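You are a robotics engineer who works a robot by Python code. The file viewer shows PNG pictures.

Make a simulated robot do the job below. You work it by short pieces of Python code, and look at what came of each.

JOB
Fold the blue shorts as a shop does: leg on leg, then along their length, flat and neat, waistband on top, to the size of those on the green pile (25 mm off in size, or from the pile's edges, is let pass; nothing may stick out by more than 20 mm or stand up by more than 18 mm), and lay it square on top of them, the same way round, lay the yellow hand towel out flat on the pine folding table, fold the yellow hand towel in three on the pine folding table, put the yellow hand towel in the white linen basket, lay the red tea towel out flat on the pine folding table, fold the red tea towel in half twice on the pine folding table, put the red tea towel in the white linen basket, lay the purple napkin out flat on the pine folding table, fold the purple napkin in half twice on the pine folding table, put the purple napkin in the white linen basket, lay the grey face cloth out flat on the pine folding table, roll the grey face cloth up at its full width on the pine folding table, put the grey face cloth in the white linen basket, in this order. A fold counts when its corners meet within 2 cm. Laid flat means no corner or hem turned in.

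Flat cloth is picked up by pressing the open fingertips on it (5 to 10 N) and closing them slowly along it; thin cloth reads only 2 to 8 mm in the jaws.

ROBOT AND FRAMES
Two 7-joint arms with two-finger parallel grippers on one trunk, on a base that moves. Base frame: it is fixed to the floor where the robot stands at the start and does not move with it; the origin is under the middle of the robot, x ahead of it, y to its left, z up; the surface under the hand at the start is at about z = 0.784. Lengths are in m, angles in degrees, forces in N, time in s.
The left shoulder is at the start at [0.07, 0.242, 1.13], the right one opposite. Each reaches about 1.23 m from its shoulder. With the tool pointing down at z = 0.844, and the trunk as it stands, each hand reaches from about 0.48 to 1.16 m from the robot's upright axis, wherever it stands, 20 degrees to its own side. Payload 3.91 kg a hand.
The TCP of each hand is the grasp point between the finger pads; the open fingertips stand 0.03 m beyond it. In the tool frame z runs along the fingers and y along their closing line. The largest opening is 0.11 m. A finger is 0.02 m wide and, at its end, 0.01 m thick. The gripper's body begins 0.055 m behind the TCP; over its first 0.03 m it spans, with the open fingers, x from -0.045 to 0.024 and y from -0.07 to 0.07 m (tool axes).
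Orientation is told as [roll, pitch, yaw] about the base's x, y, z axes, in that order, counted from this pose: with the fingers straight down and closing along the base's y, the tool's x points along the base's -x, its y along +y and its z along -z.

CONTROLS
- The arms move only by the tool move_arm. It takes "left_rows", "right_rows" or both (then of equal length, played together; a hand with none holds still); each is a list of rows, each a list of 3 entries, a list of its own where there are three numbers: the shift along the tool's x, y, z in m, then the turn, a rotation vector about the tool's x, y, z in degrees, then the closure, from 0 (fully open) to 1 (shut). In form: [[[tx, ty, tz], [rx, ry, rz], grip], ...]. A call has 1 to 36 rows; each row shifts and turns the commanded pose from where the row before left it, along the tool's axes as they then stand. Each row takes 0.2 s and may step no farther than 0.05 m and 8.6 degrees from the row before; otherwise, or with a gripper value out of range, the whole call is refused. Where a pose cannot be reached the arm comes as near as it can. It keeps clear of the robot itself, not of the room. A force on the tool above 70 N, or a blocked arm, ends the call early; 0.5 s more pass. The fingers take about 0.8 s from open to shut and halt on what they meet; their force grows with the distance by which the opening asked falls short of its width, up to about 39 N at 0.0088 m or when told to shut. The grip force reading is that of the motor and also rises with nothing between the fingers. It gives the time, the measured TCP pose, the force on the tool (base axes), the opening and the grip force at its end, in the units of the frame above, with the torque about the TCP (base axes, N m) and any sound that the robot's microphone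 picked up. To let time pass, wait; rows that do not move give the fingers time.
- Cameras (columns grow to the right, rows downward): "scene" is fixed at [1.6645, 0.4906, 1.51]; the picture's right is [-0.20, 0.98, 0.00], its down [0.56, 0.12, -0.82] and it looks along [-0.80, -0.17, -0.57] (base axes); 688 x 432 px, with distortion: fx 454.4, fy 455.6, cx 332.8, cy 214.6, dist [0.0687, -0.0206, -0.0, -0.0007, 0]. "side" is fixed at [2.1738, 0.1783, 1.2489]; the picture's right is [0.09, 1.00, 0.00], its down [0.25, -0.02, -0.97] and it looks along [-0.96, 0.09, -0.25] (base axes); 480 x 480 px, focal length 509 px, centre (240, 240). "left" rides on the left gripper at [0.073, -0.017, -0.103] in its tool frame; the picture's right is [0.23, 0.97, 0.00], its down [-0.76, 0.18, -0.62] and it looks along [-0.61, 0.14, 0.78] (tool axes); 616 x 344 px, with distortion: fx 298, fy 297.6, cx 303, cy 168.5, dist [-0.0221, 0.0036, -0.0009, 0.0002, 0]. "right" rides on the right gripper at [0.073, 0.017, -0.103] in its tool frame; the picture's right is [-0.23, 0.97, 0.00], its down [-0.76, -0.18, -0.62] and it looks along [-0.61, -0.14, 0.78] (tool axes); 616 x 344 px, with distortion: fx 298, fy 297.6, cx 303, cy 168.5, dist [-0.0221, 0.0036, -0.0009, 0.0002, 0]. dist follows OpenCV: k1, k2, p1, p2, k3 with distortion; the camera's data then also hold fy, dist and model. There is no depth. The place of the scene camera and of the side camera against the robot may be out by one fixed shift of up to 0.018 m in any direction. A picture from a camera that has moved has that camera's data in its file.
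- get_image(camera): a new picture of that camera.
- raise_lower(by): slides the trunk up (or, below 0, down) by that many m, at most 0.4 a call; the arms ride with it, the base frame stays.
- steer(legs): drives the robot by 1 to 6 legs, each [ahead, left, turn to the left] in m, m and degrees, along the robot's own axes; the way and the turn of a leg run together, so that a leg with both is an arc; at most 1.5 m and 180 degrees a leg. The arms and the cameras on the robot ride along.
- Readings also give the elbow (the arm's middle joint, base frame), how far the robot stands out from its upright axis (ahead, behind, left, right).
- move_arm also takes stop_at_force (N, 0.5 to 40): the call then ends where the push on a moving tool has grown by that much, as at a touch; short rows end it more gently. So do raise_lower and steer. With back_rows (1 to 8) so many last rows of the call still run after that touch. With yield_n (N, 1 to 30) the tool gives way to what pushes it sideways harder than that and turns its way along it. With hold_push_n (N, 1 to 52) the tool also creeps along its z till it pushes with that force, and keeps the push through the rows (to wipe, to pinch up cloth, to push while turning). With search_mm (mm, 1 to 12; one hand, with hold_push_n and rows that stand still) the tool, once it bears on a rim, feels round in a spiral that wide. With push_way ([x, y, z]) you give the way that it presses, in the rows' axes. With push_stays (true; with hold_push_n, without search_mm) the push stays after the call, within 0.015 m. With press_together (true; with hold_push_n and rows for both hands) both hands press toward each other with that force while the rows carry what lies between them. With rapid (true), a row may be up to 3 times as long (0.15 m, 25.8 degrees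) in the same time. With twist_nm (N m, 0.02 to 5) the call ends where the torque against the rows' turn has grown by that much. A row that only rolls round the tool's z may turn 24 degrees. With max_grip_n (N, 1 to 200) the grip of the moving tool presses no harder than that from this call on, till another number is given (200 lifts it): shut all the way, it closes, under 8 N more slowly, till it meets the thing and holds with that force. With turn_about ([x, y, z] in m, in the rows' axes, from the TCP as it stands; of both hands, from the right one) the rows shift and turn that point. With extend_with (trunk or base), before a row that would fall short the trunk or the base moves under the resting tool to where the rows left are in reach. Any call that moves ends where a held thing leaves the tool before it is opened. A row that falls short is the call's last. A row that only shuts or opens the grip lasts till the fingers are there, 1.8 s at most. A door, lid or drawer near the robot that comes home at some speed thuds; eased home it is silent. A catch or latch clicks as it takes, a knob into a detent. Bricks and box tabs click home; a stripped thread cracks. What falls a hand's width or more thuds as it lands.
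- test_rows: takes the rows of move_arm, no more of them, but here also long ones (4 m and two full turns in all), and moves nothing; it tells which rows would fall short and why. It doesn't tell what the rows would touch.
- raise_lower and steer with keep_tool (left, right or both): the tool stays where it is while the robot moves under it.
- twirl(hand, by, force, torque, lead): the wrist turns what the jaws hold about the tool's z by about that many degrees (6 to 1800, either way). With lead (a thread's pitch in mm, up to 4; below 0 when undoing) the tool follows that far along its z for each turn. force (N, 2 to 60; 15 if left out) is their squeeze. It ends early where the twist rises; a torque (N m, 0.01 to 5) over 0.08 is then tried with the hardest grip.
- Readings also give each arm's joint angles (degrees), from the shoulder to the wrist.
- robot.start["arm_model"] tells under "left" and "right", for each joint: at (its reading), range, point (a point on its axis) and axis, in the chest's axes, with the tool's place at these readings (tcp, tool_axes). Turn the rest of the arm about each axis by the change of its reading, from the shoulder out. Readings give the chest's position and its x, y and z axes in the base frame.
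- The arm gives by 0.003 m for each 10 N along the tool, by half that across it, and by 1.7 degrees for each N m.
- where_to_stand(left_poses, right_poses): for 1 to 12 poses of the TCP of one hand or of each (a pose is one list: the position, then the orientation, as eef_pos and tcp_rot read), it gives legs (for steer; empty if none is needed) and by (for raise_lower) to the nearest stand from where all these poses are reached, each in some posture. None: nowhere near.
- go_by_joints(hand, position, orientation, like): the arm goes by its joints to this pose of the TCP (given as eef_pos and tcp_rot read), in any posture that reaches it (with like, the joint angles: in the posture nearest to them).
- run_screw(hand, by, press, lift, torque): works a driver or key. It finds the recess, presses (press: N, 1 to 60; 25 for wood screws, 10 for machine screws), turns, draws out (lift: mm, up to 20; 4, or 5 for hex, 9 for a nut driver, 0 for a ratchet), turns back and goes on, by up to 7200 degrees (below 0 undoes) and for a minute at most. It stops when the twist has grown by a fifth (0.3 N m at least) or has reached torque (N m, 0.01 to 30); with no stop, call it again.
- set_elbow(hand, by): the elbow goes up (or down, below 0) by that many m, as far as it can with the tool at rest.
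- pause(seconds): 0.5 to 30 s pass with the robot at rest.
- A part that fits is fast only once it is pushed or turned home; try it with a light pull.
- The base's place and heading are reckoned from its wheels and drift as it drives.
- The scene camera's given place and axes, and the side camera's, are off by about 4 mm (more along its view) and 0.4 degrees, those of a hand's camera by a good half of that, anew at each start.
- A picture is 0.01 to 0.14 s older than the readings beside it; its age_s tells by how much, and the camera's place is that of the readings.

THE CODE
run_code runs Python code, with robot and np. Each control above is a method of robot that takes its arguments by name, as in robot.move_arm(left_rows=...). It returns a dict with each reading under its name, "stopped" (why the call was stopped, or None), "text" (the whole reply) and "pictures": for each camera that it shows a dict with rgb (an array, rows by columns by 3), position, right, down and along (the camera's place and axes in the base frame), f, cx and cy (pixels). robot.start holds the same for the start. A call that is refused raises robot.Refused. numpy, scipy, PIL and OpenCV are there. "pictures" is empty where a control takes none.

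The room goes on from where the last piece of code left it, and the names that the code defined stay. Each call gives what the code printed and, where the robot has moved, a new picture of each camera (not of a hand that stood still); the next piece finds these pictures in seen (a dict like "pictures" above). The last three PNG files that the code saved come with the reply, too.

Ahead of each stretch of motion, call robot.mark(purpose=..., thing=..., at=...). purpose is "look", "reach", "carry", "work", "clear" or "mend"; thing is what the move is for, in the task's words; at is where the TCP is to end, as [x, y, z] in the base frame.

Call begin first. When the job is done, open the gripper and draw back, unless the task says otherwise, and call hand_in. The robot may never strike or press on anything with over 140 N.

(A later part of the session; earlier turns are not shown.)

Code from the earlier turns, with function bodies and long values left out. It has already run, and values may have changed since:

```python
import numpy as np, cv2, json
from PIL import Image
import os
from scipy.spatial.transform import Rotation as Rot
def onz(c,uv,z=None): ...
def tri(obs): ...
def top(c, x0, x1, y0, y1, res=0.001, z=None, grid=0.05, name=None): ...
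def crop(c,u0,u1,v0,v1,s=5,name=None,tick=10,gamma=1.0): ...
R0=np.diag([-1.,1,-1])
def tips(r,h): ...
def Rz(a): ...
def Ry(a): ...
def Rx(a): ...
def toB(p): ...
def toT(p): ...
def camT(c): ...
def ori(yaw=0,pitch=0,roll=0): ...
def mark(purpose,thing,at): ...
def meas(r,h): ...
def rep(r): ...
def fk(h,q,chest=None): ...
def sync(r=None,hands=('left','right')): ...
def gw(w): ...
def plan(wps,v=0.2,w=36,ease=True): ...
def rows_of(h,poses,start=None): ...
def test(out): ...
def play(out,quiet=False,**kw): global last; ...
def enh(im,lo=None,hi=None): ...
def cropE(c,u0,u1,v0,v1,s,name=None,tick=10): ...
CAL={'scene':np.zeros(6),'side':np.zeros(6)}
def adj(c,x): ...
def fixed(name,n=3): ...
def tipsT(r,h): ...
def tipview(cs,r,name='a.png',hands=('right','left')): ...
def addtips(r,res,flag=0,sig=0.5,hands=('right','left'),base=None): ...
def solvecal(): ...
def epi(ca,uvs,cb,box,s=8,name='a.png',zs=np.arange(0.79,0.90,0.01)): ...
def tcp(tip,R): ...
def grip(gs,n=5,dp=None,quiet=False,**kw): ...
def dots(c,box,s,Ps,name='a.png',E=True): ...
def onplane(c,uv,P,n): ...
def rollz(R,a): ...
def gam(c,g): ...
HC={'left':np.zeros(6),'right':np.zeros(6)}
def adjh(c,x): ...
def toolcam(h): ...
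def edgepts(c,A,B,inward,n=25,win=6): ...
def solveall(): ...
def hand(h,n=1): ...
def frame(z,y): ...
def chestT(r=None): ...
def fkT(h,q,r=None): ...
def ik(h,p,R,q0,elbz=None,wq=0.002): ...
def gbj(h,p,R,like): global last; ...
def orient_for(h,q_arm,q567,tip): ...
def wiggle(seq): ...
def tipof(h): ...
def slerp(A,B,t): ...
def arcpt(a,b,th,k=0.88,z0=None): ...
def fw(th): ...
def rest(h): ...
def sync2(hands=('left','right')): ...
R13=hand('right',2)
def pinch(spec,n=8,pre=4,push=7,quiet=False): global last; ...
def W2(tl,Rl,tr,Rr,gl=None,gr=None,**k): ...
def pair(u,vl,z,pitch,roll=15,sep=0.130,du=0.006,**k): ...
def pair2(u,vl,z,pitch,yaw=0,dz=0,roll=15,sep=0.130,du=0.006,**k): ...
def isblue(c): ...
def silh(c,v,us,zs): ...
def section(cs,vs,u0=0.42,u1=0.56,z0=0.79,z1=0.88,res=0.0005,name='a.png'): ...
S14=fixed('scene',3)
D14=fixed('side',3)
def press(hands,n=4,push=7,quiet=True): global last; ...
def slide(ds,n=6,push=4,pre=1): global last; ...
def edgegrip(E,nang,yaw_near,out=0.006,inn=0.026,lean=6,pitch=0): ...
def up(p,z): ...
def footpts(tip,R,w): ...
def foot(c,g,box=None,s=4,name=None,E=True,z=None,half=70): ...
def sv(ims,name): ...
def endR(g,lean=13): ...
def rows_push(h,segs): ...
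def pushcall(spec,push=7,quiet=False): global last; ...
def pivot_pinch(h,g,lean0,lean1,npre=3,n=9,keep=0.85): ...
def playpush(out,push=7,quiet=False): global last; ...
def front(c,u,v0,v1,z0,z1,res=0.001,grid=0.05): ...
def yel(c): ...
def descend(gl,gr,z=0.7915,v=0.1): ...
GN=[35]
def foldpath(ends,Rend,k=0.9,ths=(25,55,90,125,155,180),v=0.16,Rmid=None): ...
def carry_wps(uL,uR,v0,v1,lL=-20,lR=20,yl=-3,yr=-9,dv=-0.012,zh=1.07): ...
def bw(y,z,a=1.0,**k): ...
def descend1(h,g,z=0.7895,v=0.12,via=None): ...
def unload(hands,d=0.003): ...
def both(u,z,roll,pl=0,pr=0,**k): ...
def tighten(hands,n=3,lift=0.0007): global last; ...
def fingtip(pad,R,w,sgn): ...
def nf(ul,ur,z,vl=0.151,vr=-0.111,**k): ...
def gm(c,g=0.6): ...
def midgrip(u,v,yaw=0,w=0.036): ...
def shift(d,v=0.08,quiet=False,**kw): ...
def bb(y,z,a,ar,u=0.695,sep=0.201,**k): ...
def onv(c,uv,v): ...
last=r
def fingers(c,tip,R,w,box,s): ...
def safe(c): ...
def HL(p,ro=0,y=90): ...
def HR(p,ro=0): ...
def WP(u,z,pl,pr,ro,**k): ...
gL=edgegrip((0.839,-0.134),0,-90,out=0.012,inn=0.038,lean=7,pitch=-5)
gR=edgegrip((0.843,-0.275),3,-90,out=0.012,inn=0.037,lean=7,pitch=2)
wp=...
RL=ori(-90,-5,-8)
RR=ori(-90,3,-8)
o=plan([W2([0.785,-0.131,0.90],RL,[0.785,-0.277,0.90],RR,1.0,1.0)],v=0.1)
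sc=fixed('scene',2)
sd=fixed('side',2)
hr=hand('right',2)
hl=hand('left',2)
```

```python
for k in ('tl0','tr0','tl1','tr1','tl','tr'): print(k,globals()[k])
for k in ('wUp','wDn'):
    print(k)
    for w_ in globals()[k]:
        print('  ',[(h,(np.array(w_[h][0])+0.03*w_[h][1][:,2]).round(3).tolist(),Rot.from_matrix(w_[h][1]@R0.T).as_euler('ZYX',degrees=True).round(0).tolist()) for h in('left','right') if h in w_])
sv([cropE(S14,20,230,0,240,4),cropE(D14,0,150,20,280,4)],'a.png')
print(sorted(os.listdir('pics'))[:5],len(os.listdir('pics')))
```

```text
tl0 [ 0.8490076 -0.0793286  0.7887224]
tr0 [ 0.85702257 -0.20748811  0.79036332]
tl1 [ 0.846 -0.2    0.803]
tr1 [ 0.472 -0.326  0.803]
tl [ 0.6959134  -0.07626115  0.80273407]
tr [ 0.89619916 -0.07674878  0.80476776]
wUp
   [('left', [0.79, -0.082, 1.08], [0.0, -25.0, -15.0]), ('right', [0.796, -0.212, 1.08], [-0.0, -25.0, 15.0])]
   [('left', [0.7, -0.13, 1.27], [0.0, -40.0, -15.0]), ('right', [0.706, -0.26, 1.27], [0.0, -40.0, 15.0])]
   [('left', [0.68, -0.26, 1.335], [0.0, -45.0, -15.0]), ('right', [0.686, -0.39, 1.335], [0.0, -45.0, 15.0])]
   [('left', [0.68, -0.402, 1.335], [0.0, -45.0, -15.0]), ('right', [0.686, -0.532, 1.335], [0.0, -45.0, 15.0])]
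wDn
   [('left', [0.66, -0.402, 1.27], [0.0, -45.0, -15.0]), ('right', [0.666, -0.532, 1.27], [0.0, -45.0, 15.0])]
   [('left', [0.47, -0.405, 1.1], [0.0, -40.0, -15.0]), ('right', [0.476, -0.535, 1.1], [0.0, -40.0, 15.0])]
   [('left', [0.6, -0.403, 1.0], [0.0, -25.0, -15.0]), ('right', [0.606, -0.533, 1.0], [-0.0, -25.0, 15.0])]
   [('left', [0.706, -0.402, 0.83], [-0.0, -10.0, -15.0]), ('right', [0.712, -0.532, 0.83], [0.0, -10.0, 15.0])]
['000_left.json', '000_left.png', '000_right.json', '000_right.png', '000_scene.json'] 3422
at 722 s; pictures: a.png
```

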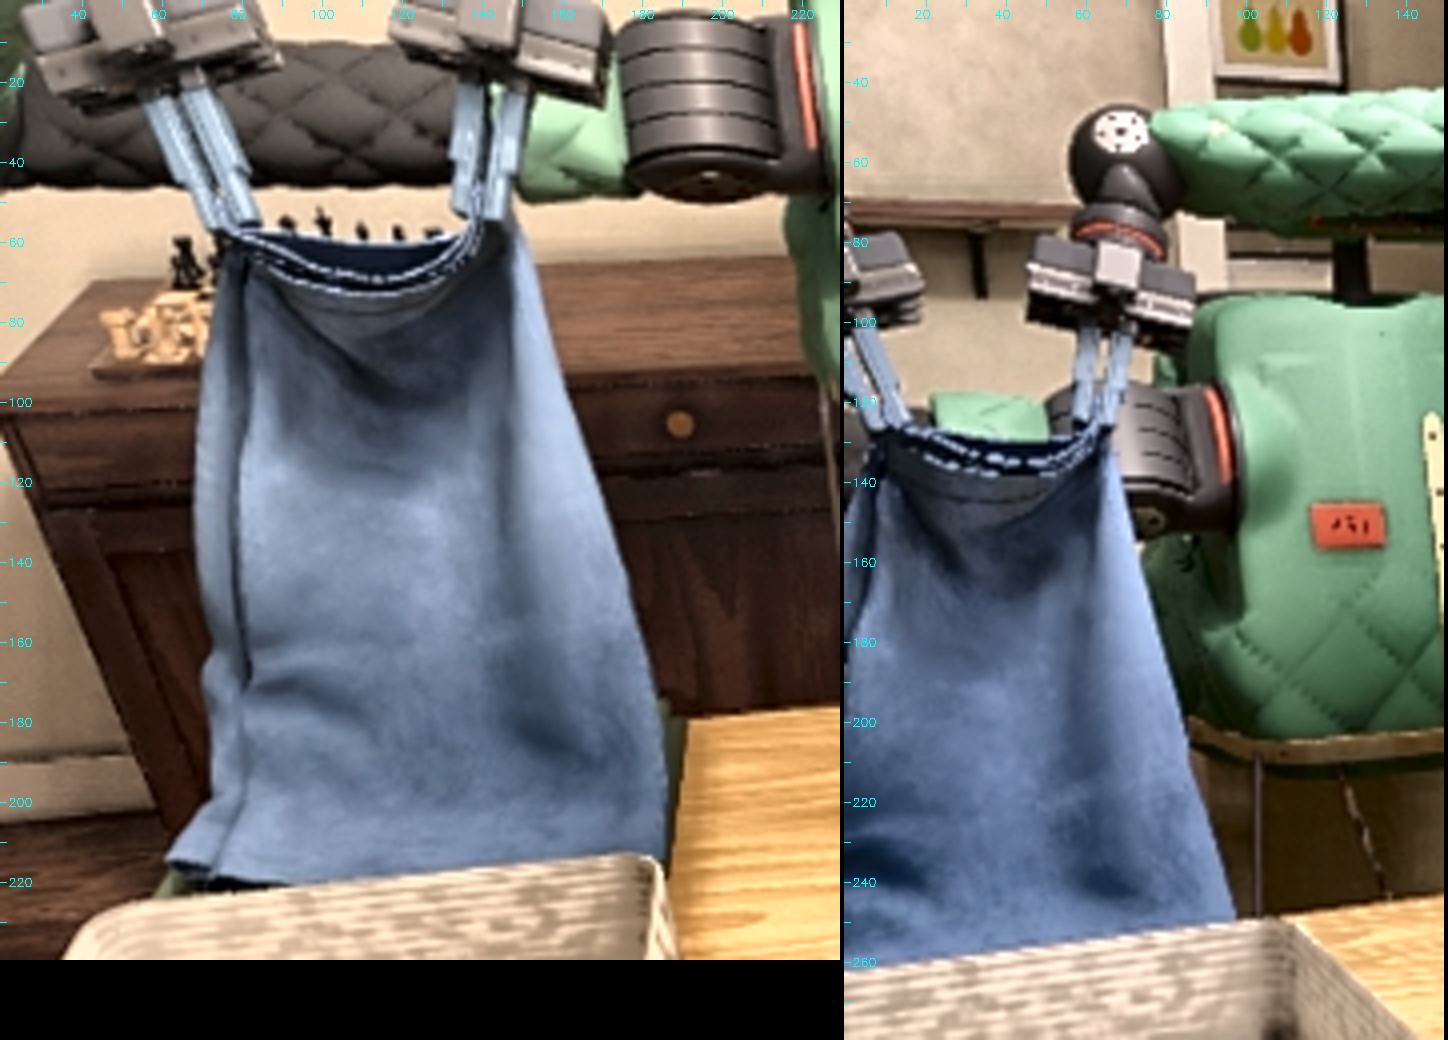

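```python
fs=sorted(os.listdir('pics'))
print(fs[:12]); print(open('pics/'+fs[0]).read()[:600])
import re
sc_files=sorted([f for f in fs if f.endswith('_scene.png')],key=lambda f:int(f.split('_')[0]))
best=[]
for f in sc_files[:420]:
    im=np.asarray(Image.open('pics/'+f))[:,:,:3]
    best.append((np.abs(im[:240,:230].astype(float)-S14['rgb'][:240,:230]).mean(),f))
print(sorted(best)[:8])
```

```text
['000_left.json', '000_left.png', '000_right.json', '000_right.png', '000_scene.json', '000_scene.png', '000_side.json', '000_side.png', '001_left.json', '001_left.png', '001_right.json', '001_right.png']
{"position": [0.535, 0.568, 1.19], "right": [-0.2265, 0.974, -0.0017], "down": [0.762, 0.1783, 0.6227], "along": [0.6068, 0.1398, -0.7825], "f": 298.0, "cx": 303.0, "cy": 168.5, "fy": 297.6, "dist": [-0.0221, 0.0036, -0.0009, 0.0002, 0], "model": "radial", "age_s": 0.096}
[(np.float64(0.4319927536231884), '337_scene.png'), (np.float64(0.4320048309178744), '336_scene.png'), (np.float64(0.4350905797101449), '335_scene.png'), (np.float64(0.6547705314009662), '341_scene.png'), (np.float64(11.180392512077296), '289_scene.png'), (np.float64(11.18242149758454), '285_scene.png'), (np.float64(11.186328502415458), '284_scene.png'), (np.float64(11.186835748792271), '283_scene.png')]
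at 722 s; pictures: none, as the robot has not moved
```

```python
def handpose(f,h):
    j=json.load(open('pics/'+f)); 
    Cm=np.array([j['right'],j['down'],j['along']]).T
    s=1 if h=='left' else -1
    Ct=np.array([[0.23*s,0.97,0],[-0.76,0.18*s,-0.62],[-0.61,0.14*s,0.78]]).T
    U,_,Vt=np.linalg.svd(Cm@Ct.T); Rb=U@Vt
    p=np.array(j['position'])-Rb@np.array([0.073,-0.017*s,-0.103])
    Rt_=np.array([toT(Rb[:,i]) for i in range(3)]).T
    return toT(p)+0.03*Rt_[:,2],Rot.from_matrix(Rt_@R0.T).as_euler('ZYX',degrees=True)
prev={}; show=[]
for i in range(255,385):
    for h in('left','right'):
        f='%03d_%s.json'%(i,h)
        if f in fs:
            t,e=handpose(f,h)
            if h not in prev or np.linalg.norm(prev[h]-t)>0.004:
                print(i,h,t.round(3),e.round(0)); 
                if h=='right': show.append(i)
            prev[h]=t
ims=[]
for i in show:
    c=[f for f in sc_files if int(f.split('_')[0])>=i][0]
    im=np.ascontiguousarray(np.asarray(Image.open('pics/'+c))[0:260,0:300,:3]).copy(); cv2.putText(im,str(i),(5,250),0,0.7,(255,255,0),2); ims.append(im)
while len(ims)%5: ims.append(np.zeros_like(ims[0]))
Image.fromarray(np.concatenate([np.concatenate(ims[i:i+5],1) for i in range(0,len(ims),5)],0)).save('a.png')
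```

```text
255 left [ 0.827 -0.079  0.927] [ -0. -12. -15.]
256 right [ 0.837 -0.211  0.932] [  0. -12.  15.]
265 left [ 0.68  -0.405  1.334] [ -0. -45. -15.]
265 right [ 0.686 -0.53   1.333] [  0. -45.  15.]
280 left [ 0.779 -0.431  1.299] [-13. -45. -20.]
280 right [ 0.747 -0.556  1.309] [-12. -45.   9.]
289 left [ 0.497 -0.411  1.173] [  0. -30. -16.]
289 right [ 0.503 -0.538  1.174] [  1. -30.  14.]
298 left [ 0.702 -0.403  0.843] [ -0.  -8. -14.]
298 right [ 0.708 -0.533  0.846] [ 1. -8. 15.]
307 left [ 0.579 -0.279  0.979] [-60.   0.   0.]
309 right [ 0.439 -0.57   0.979] [ 0.  5. -0.]
315 left [ 0.701 -0.395  0.864] [-0. -8. -8.]
317 right [ 0.707 -0.547  0.865] [ 0. -8. 12.]
322 left [ 0.711 -0.403  0.822] [ -0.  -8. -14.]
322 right [ 0.72  -0.534  0.822] [ 0. -8. 15.]
333 left [ 0.765 -0.433  1.308] [-12. -45. -21.]
333 right [ 0.732 -0.56   1.317] [-12. -45.   8.]
341 left [ 0.535 -0.417  1.182] [  0. -30. -15.]
341 right [ 0.54  -0.548  1.18 ] [  1. -30.  14.]
344 left [ 0.711 -0.363  0.82 ] [ -0.  -8. -15.]
344 right [ 0.715 -0.572  0.821] [ 0. -8. 15.]
353 left [ 0.597 -0.312  0.988] [-80.   9.   0.]
355 right [ 0.501 -0.559  0.999] [0. 6. 0.]
365 left [ 0.482 -0.412  0.834] [0. 0. 0.]
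365 right [ 0.485 -0.592  0.832] [ 0.  0. -0.]
369 left [ 0.483 -0.431  0.831] [0. 0. 0.]
370 right [ 0.483 -0.608  0.826] [ 0.  0. -0.]
375 right [ 0.459 -0.56   0.98 ] [ 0.  5. -0.]
376 left [ 0.507 -0.361  0.808] [-88.   0.   0.]
384 left [ 0.581 -0.271  0.95 ] [-85.   3.   0.]
at 722 s; pictures: a.png
```

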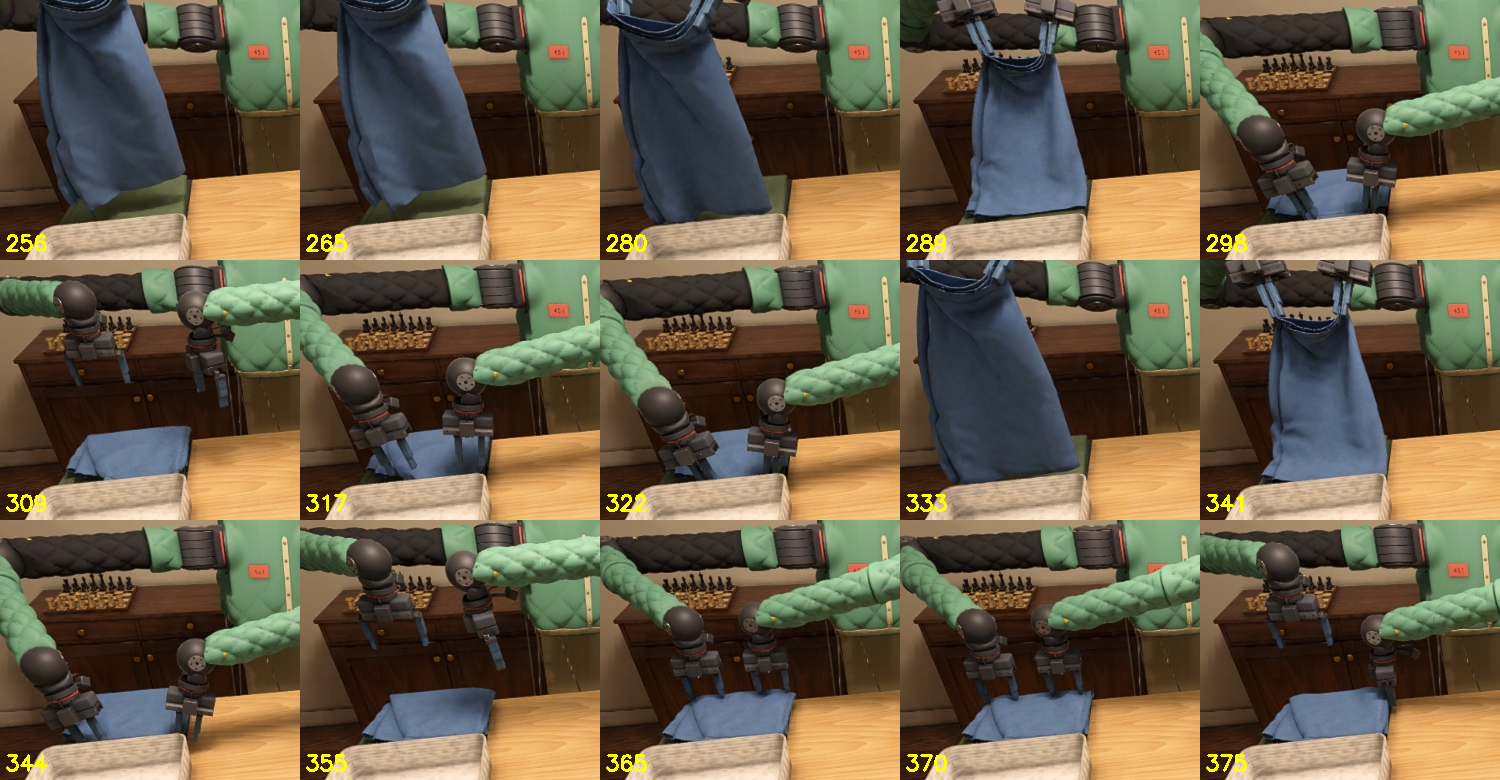

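```python
def loadpic(f,h):
    j=json.load(open('pics/'+f+'.json')); c={k:(np.array(v) if isinstance(v,list) else v) for k,v in j.items()}; c['rgb']=np.asarray(Image.open('pics/'+f+'.png'))[:,:,:3]
    return adjh(camT(c),HC[h]) if h in HC else adj(camT(c),CAL[h])
rf=sorted([f[:-5] for f in fs if f.endswith('_right.json')],key=lambda f:int(f.split('_')[0]))
cand=[f for f in rf[-60:] if np.linalg.norm(handpose(f+'.json','right')[0]-[0.97,-0.33,1.27])<0.01]
print(cand)
G1=loadpic(cand[-1],'right'); sc=fixed('scene',4)
sv([enh(top(G1,0.43,0.78,-0.73,-0.34,0.0005,z=0.812,grid=0.02)),enh(top(sc,0.43,0.78,-0.73,-0.34,0.0005,z=0.812,grid=0.02))],'a.png')
sv([enh(top(R13,0.43,0.78,-0.73,-0.34,0.0005,z=0.812,grid=0.02))],'b.png')
```

```text
['1232_right', '1237_right', '1247_right', '1261_right', '1269_right', '1272_right', '1274_right', '1282_right', '1296_right', '1305_right', '1314_right', '1327_right', '1328_right', '1335_right', '1347_right', '1348_right', '1349_right', '1360_right']
at 722 s; pictures: a.png, b.png
```

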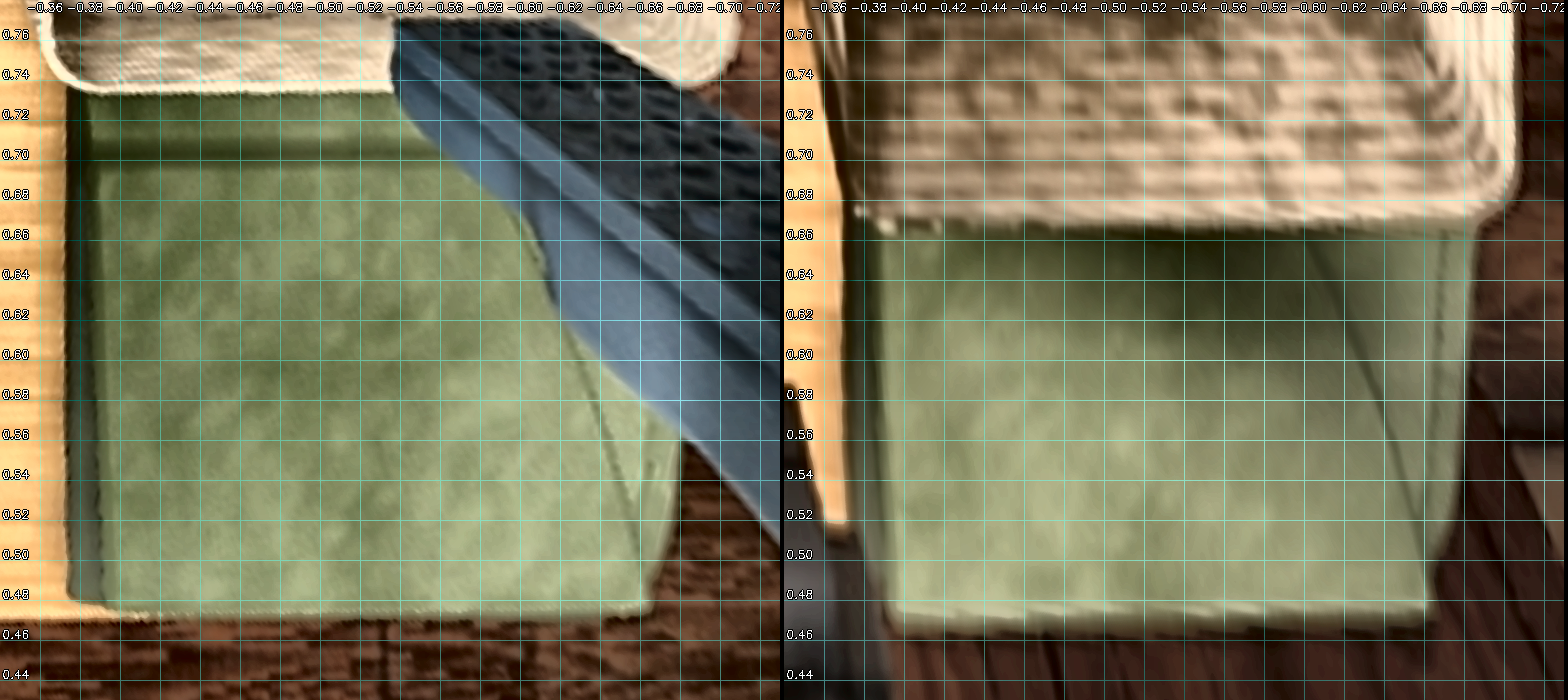

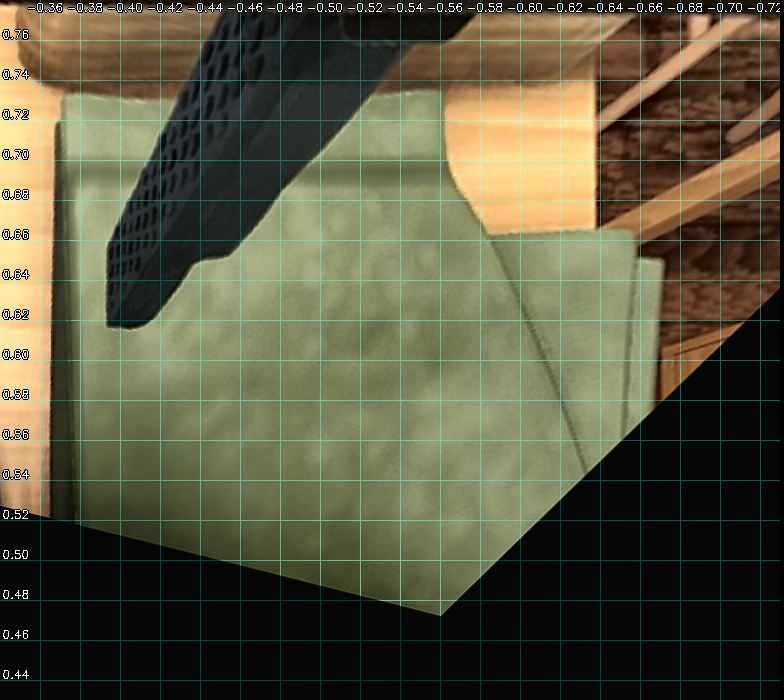

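```python
def WS(u,v,z,ro=0,dz=0.0,du=0.0,sp=0.143,pl=-6,pr=4,yaw=0,**k):
    return W2([u,v,z],ori(-90+yaw,pl,ro),[u+du,v-sp,z+dz],ori(-90+yaw,pr,ro),1.0,1.0,**k)
w=[WS(0.72,-0.135,1.07,0),WS(0.63,-0.16,1.26,5),WS(0.62,-0.26,1.335,8,dz=-0.005,sp=0.14),WS(0.66,-0.41,1.335,10,dz=-0.01,sp=0.137)]
o=plan(w,v=0.16); print(len(o['left']),test(o)[:600])
mark('carry','blue shorts',tcp([0.66,-0.547,1.325],ori(-90,4,10)))
r=play(o); robot.pause(seconds=2)
hr=hand('right',1); hl=hand('left',1); sc=fixed('scene',2); sd=fixed('side',2)
sv([cropE(sc,20,230,0,240,4),cropE(sd,0,150,20,280,4)],'a.png')
```

```text
23 every row is in reach
t 727.6 stopped: None
L [ 0.6554 -0.4073  1.363 ] ypr [-90.   -5.9   9.8] F [-0.3 -0.3 -1.1] w 0.0041 g 34.8 q [112, -2, -90, 83, 103, -86, -4] elb [0.55 0.11 1.51]
R [ 0.6529 -0.5496  1.352 ] ypr [-90.3   4.1  10.1] F [-0.9 -0.8 -1.5] w 0.0073 g 28.6 q [105, 73, -83, 110, -81, 99, -51] elb [ 0.24 -0.83  1.37]
chest [-0.023 -0.083  1.314]
  > left joints allow a turn about the tool's z of: [170.0, -190.0]
  > right joints allow a turn about the tool's z of: [220.0, -120.0]
  > stops so far: 2
  ! off right [-0.0019 -0.0005 -0.0025] 0.3
at 731 s; pictures: scene, right, left, side, a.png
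```

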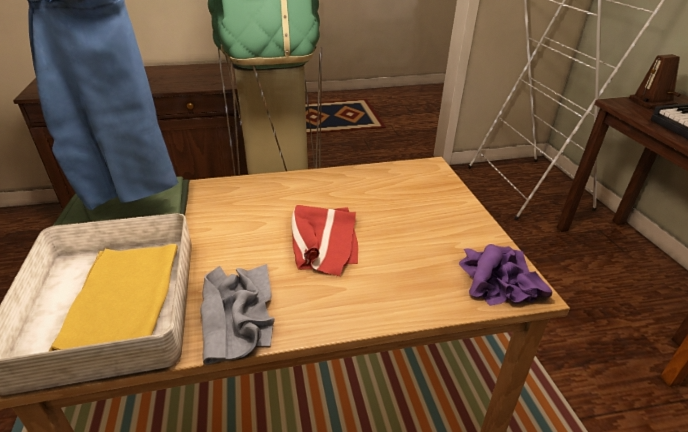

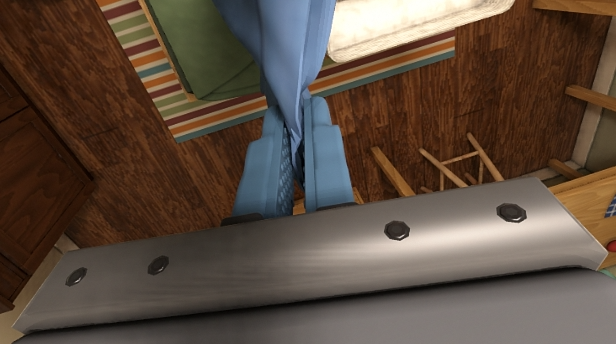

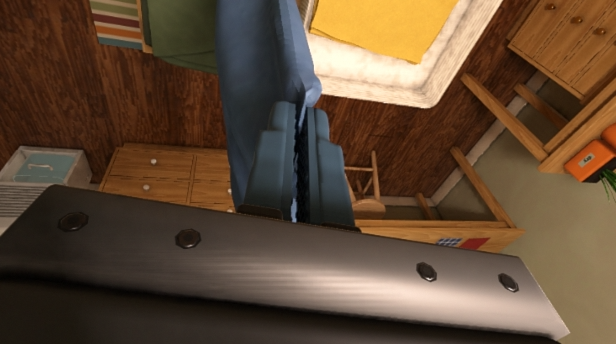

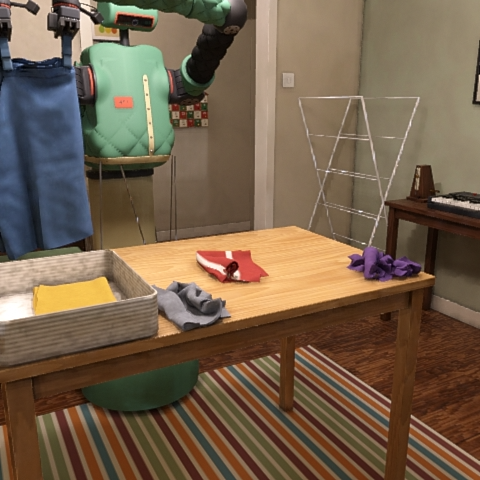

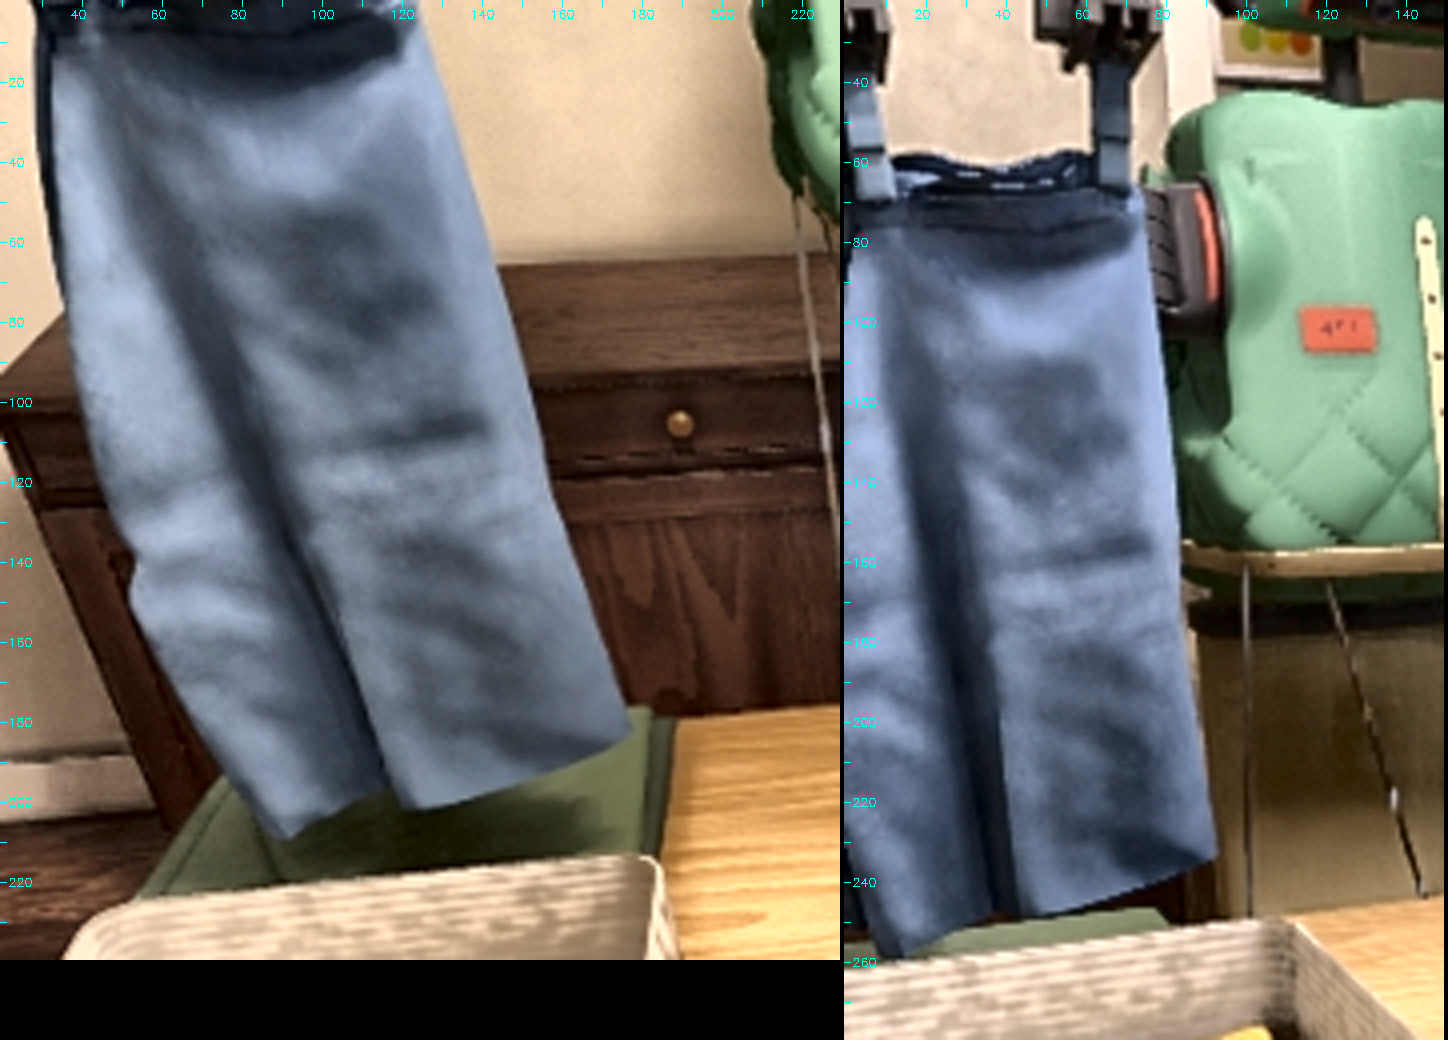

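```python
for nm,obs in dict(i=[(sc,(177,183)),(sd,(92,233))],m1=[(sc,(150,194)),(sd,(67,243))],m2=[(sc,(122,201)),(sd,(44,248))],m3=[(sc,(115,196)),(sd,(37,247))],o=[(sc,(92,209)),(sd,(14,258))],cr=[(sc,(140,106)),(sd,(75,156))]).items():
    P,e=tri([(c,np.array(uv,float)) for c,uv in obs]); print(nm,P.round(3),e)
sv([crop(hl,150,400,0,230,4,gamma=0.6,tick=20),crop(hr,150,400,0,230,4,gamma=0.6,tick=20)],'b.png')
```

```text
i [ 0.649 -0.376  0.892] [[-0.1, -0.1], [0.1, 0.1]]
m1 [ 0.657 -0.446  0.872] [[-0.5, -0.5], [0.5, 0.5]]
m2 [ 0.679 -0.509  0.872] [[-0.4, -0.4], [0.4, 0.4]]
m3 [ 0.659 -0.526  0.874] [[0.5, 0.4], [-0.4, -0.4]]
o [ 0.673 -0.584  0.853] [[-0.4, -0.4], [0.4, 0.4]]
cr [ 0.676 -0.41   1.111] [[-0.1, -0.1], [0.1, 0.1]]
at 731 s; pictures: none, as the robot has not moved
```

```python
w=[W2([0.668,-0.495,1.335],ori(-90,-12,10),[0.668,-0.634,1.302],ori(-90,-3,10),1.0,1.0)]
o=plan(w,v=0.07); print(len(o['left']),test(o)[:600])
mark('carry','blue shorts',tcp([0.668,-0.634,1.302],ori(-90,-3,10)))
r=play(o); robot.pause(seconds=2)
hr=hand('right',1); hl=hand('left',1); sc=fixed('scene',2); sd=fixed('side',2)
sv([cropE(sc,0,210,0,240,4),cropE(sd,0,150,20,280,4)],'a.png')
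```

```text
8 every row is in reach
t 733.8 stopped: None
L [ 0.6639 -0.4902  1.362 ] ypr [-90.1 -11.5   9.7] F [-0.2 -0.1 -0.9] w 0.0041 g 34.3 q [110, -9, -88, 74, 101, -82, -5] elb [0.55 0.04 1.49]
R [ 0.6599 -0.6338  1.3285] ypr [-90.2  -2.9  10.3] F [-0.6  0.4 -1.7] w 0.0073 g 28.6 q [105, 76, -85, 106, -89, 101, -60] elb [ 0.21 -0.84  1.36]
chest [-0.024 -0.084  1.311]
  > left joints allow a turn about the tool's z of: [160.0, -180.0]
  > right joints allow a turn about the tool's z of: [230.0, -110.0]
  > stops so far: 2
  ! off left [ 0.0011 -0.0014 -0.0019] 0.6
  ! off right [-0.0029 -0.0013 -0.003 ] 0.4
at 736 s; pictures: scene, right, left, side, a.png
```

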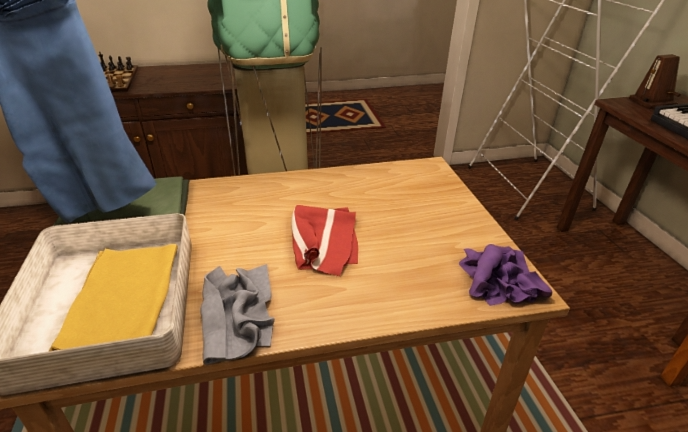

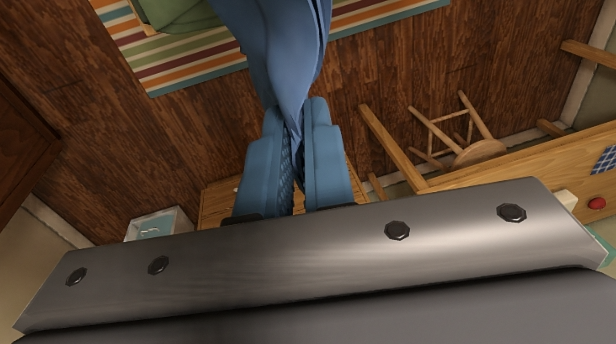

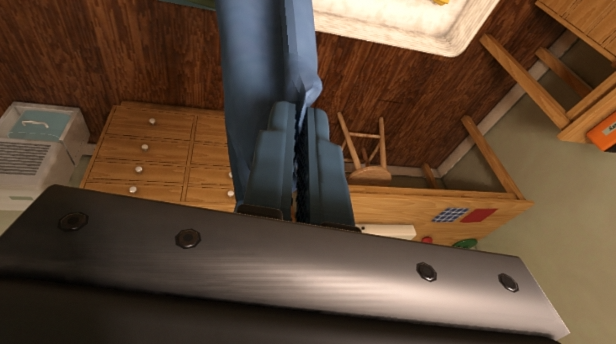

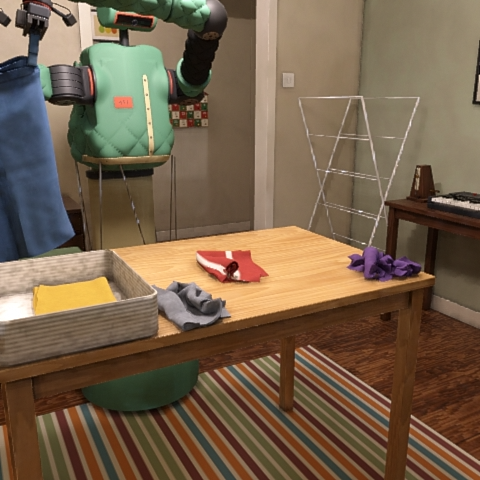

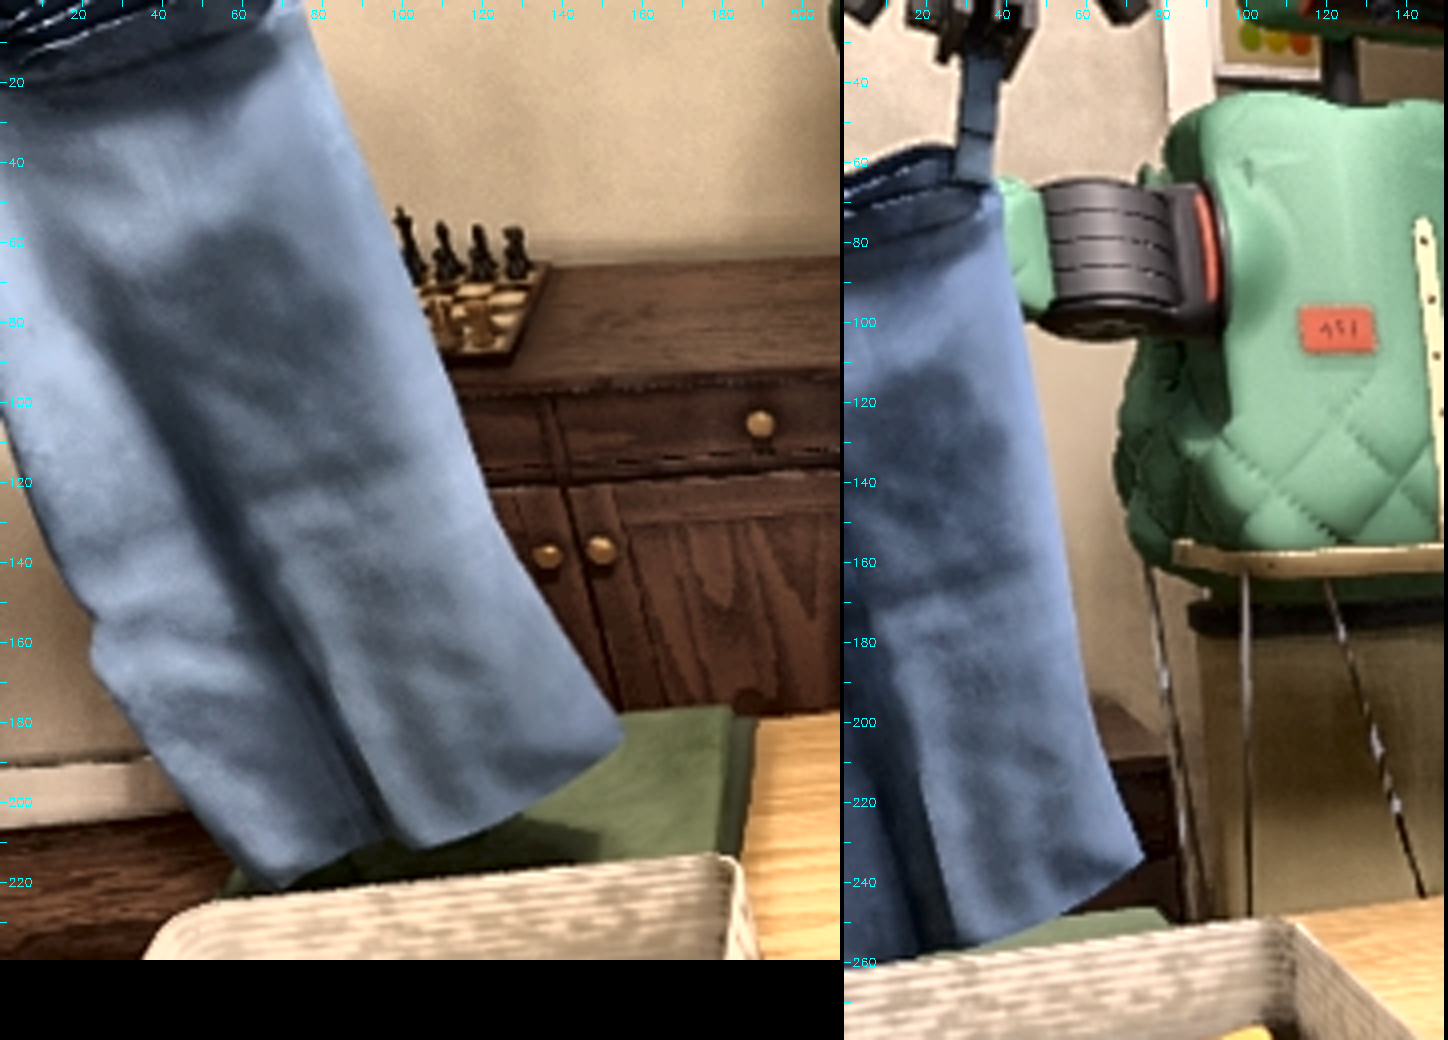

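```python
print(onz(sc,np.array([[70,221.]]),0.822).round(3),tri([(sc,np.array([155,184.])),(sd,np.array([74,233.]))]))
w=[W2([0.735,-0.50,1.335],ori(-90,-12,10),[0.728,-0.640,1.305],ori(-90,-3,10),1.0,1.0),
   W2([0.70,-0.492,1.305],ori(-90,-11,12),[0.695,-0.633,1.280],ori(-90,-2,12),1.0,1.0),
   W2([0.61,-0.445,1.240],ori(-90,-8,15),[0.61,-0.588,1.233],ori(-90,2,15),1.0,1.0)]
o=plan(w,v=0.07); print(len(o['left']),test(o)[:600])
mark('carry','blue shorts',tcp([0.61,-0.588,1.233],ori(-90,2,15)))
r=play(o)
hr=hand('right',1); hl=hand('left',1); sc=fixed('scene',2); sd=fixed('side',2)
sv([cropE(sc,0,210,0,240,4),cropE(sd,0,150,20,280,4)],'a.png')
```

```text
[ 0.673 -0.642  0.822] (array([ 0.65900545, -0.42681962,  0.90019485]), [[-0.1, -0.1], [0.0, 0.1]])
18 every row is in reach
t 740.1 stopped: None
L [ 0.6033 -0.443   1.2678] ypr [-90.   -7.7  15. ] F [ 0.5 -0.7 -0.5] w 0.0041 g 34.7 q [109, -4, -94, 91, 94, -78, 7] elb [0.56 0.09 1.49]
R [ 0.6017 -0.5898  1.2584] ypr [-90.1   1.8  15.4] F [-0.1  0.2 -1.4] w 0.0073 g 28.8 q [100, 84, -86, 120, -90, 89, -53] elb [ 0.15 -0.85  1.33]
chest [-0.025 -0.084  1.312]
  > left joints allow a turn about the tool's z of: [180.0, -160.0]
  > right joints allow a turn about the tool's z of: [220.0, -110.0]
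  > stops so far: 2
  ! off left [ 0.0011 -0.0021 -0.0009] 0.3
  ! off right [-0.0005 -0.0008 -0.0036] 0.5
at 741 s; pictures: scene, right, left, side, a.png
```

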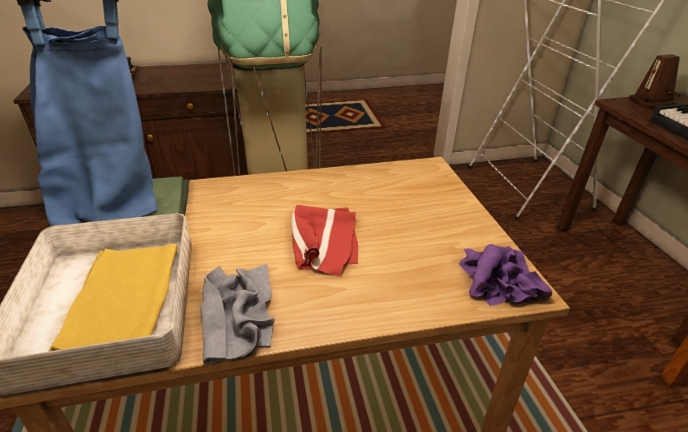

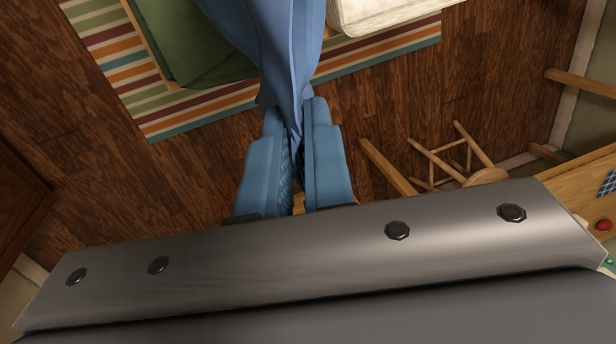

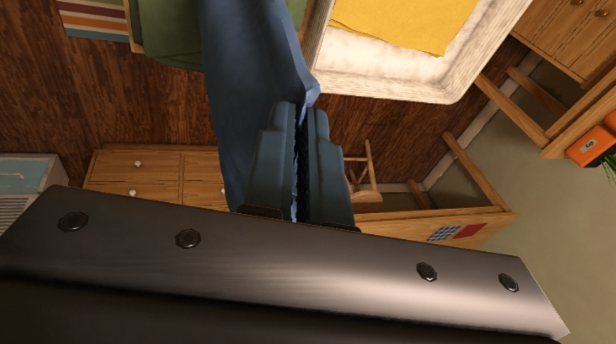

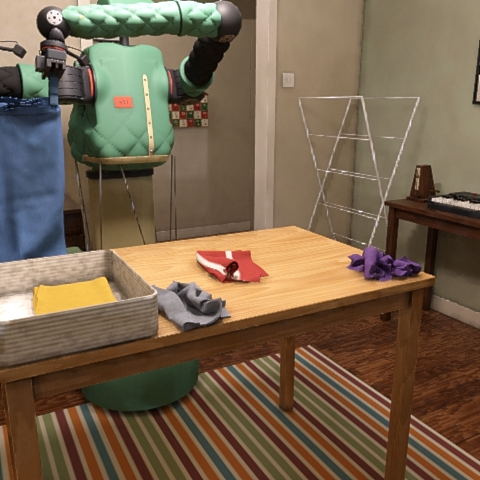

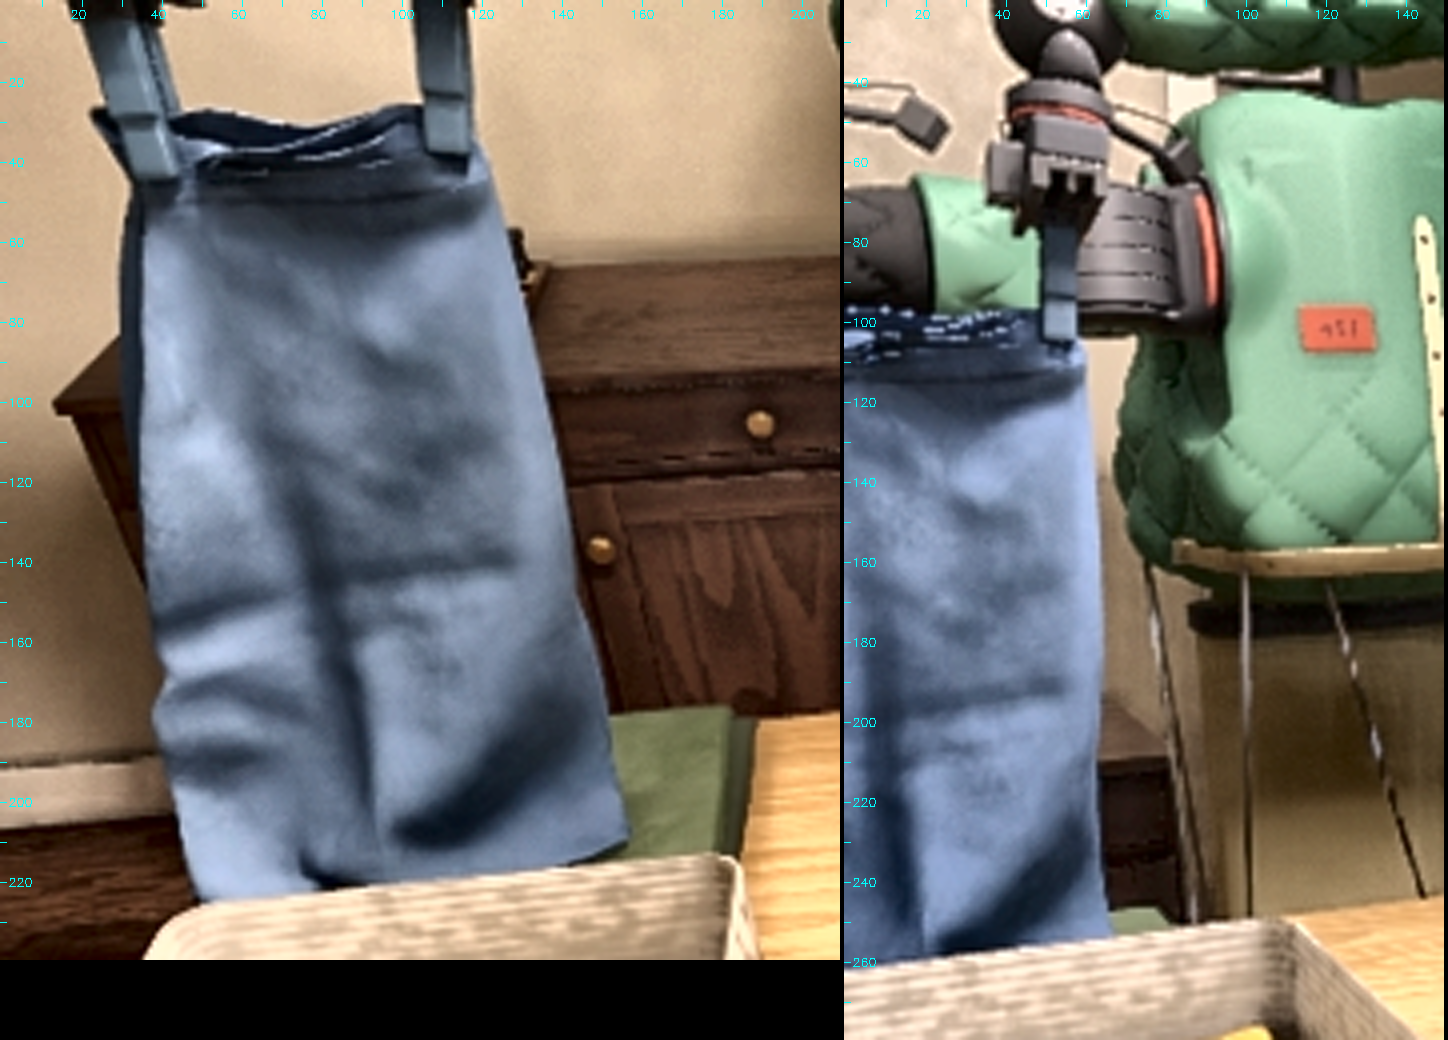

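```python
for uv in ((157,209),(140,214),(80,221),(49,224),(45,205)):
    print(uv,[onz(sc,np.array([uv],float),z).round(3).tolist() for z in (0.815,0.83,0.86)])
sv([cropE(sc,30,200,160,240,8)],'a.png')
sv([crop(hl,100,400,0,130,4,gamma=0.6,tick=20),crop(hr,100,400,0,130,4,gamma=0.6,tick=20)][:1],'b.png')
```

```text
(157, 209) [[0.643, -0.442, 0.815], [0.667, -0.436, 0.83], [0.714, -0.423, 0.86]]
(140, 214) [[0.66, -0.482, 0.815], [0.683, -0.475, 0.83], [0.729, -0.461, 0.86]]
(80, 221) [[0.666, -0.623, 0.815], [0.689, -0.613, 0.83], [0.735, -0.593, 0.86]]
(49, 224) [[0.666, -0.693, 0.815], [0.689, -0.682, 0.83], [0.735, -0.659, 0.86]]
(45, 205) [[0.573, -0.73, 0.815], [0.598, -0.718, 0.83], [0.648, -0.693, 0.86]]
at 741 s; pictures: a.png, b.png
```

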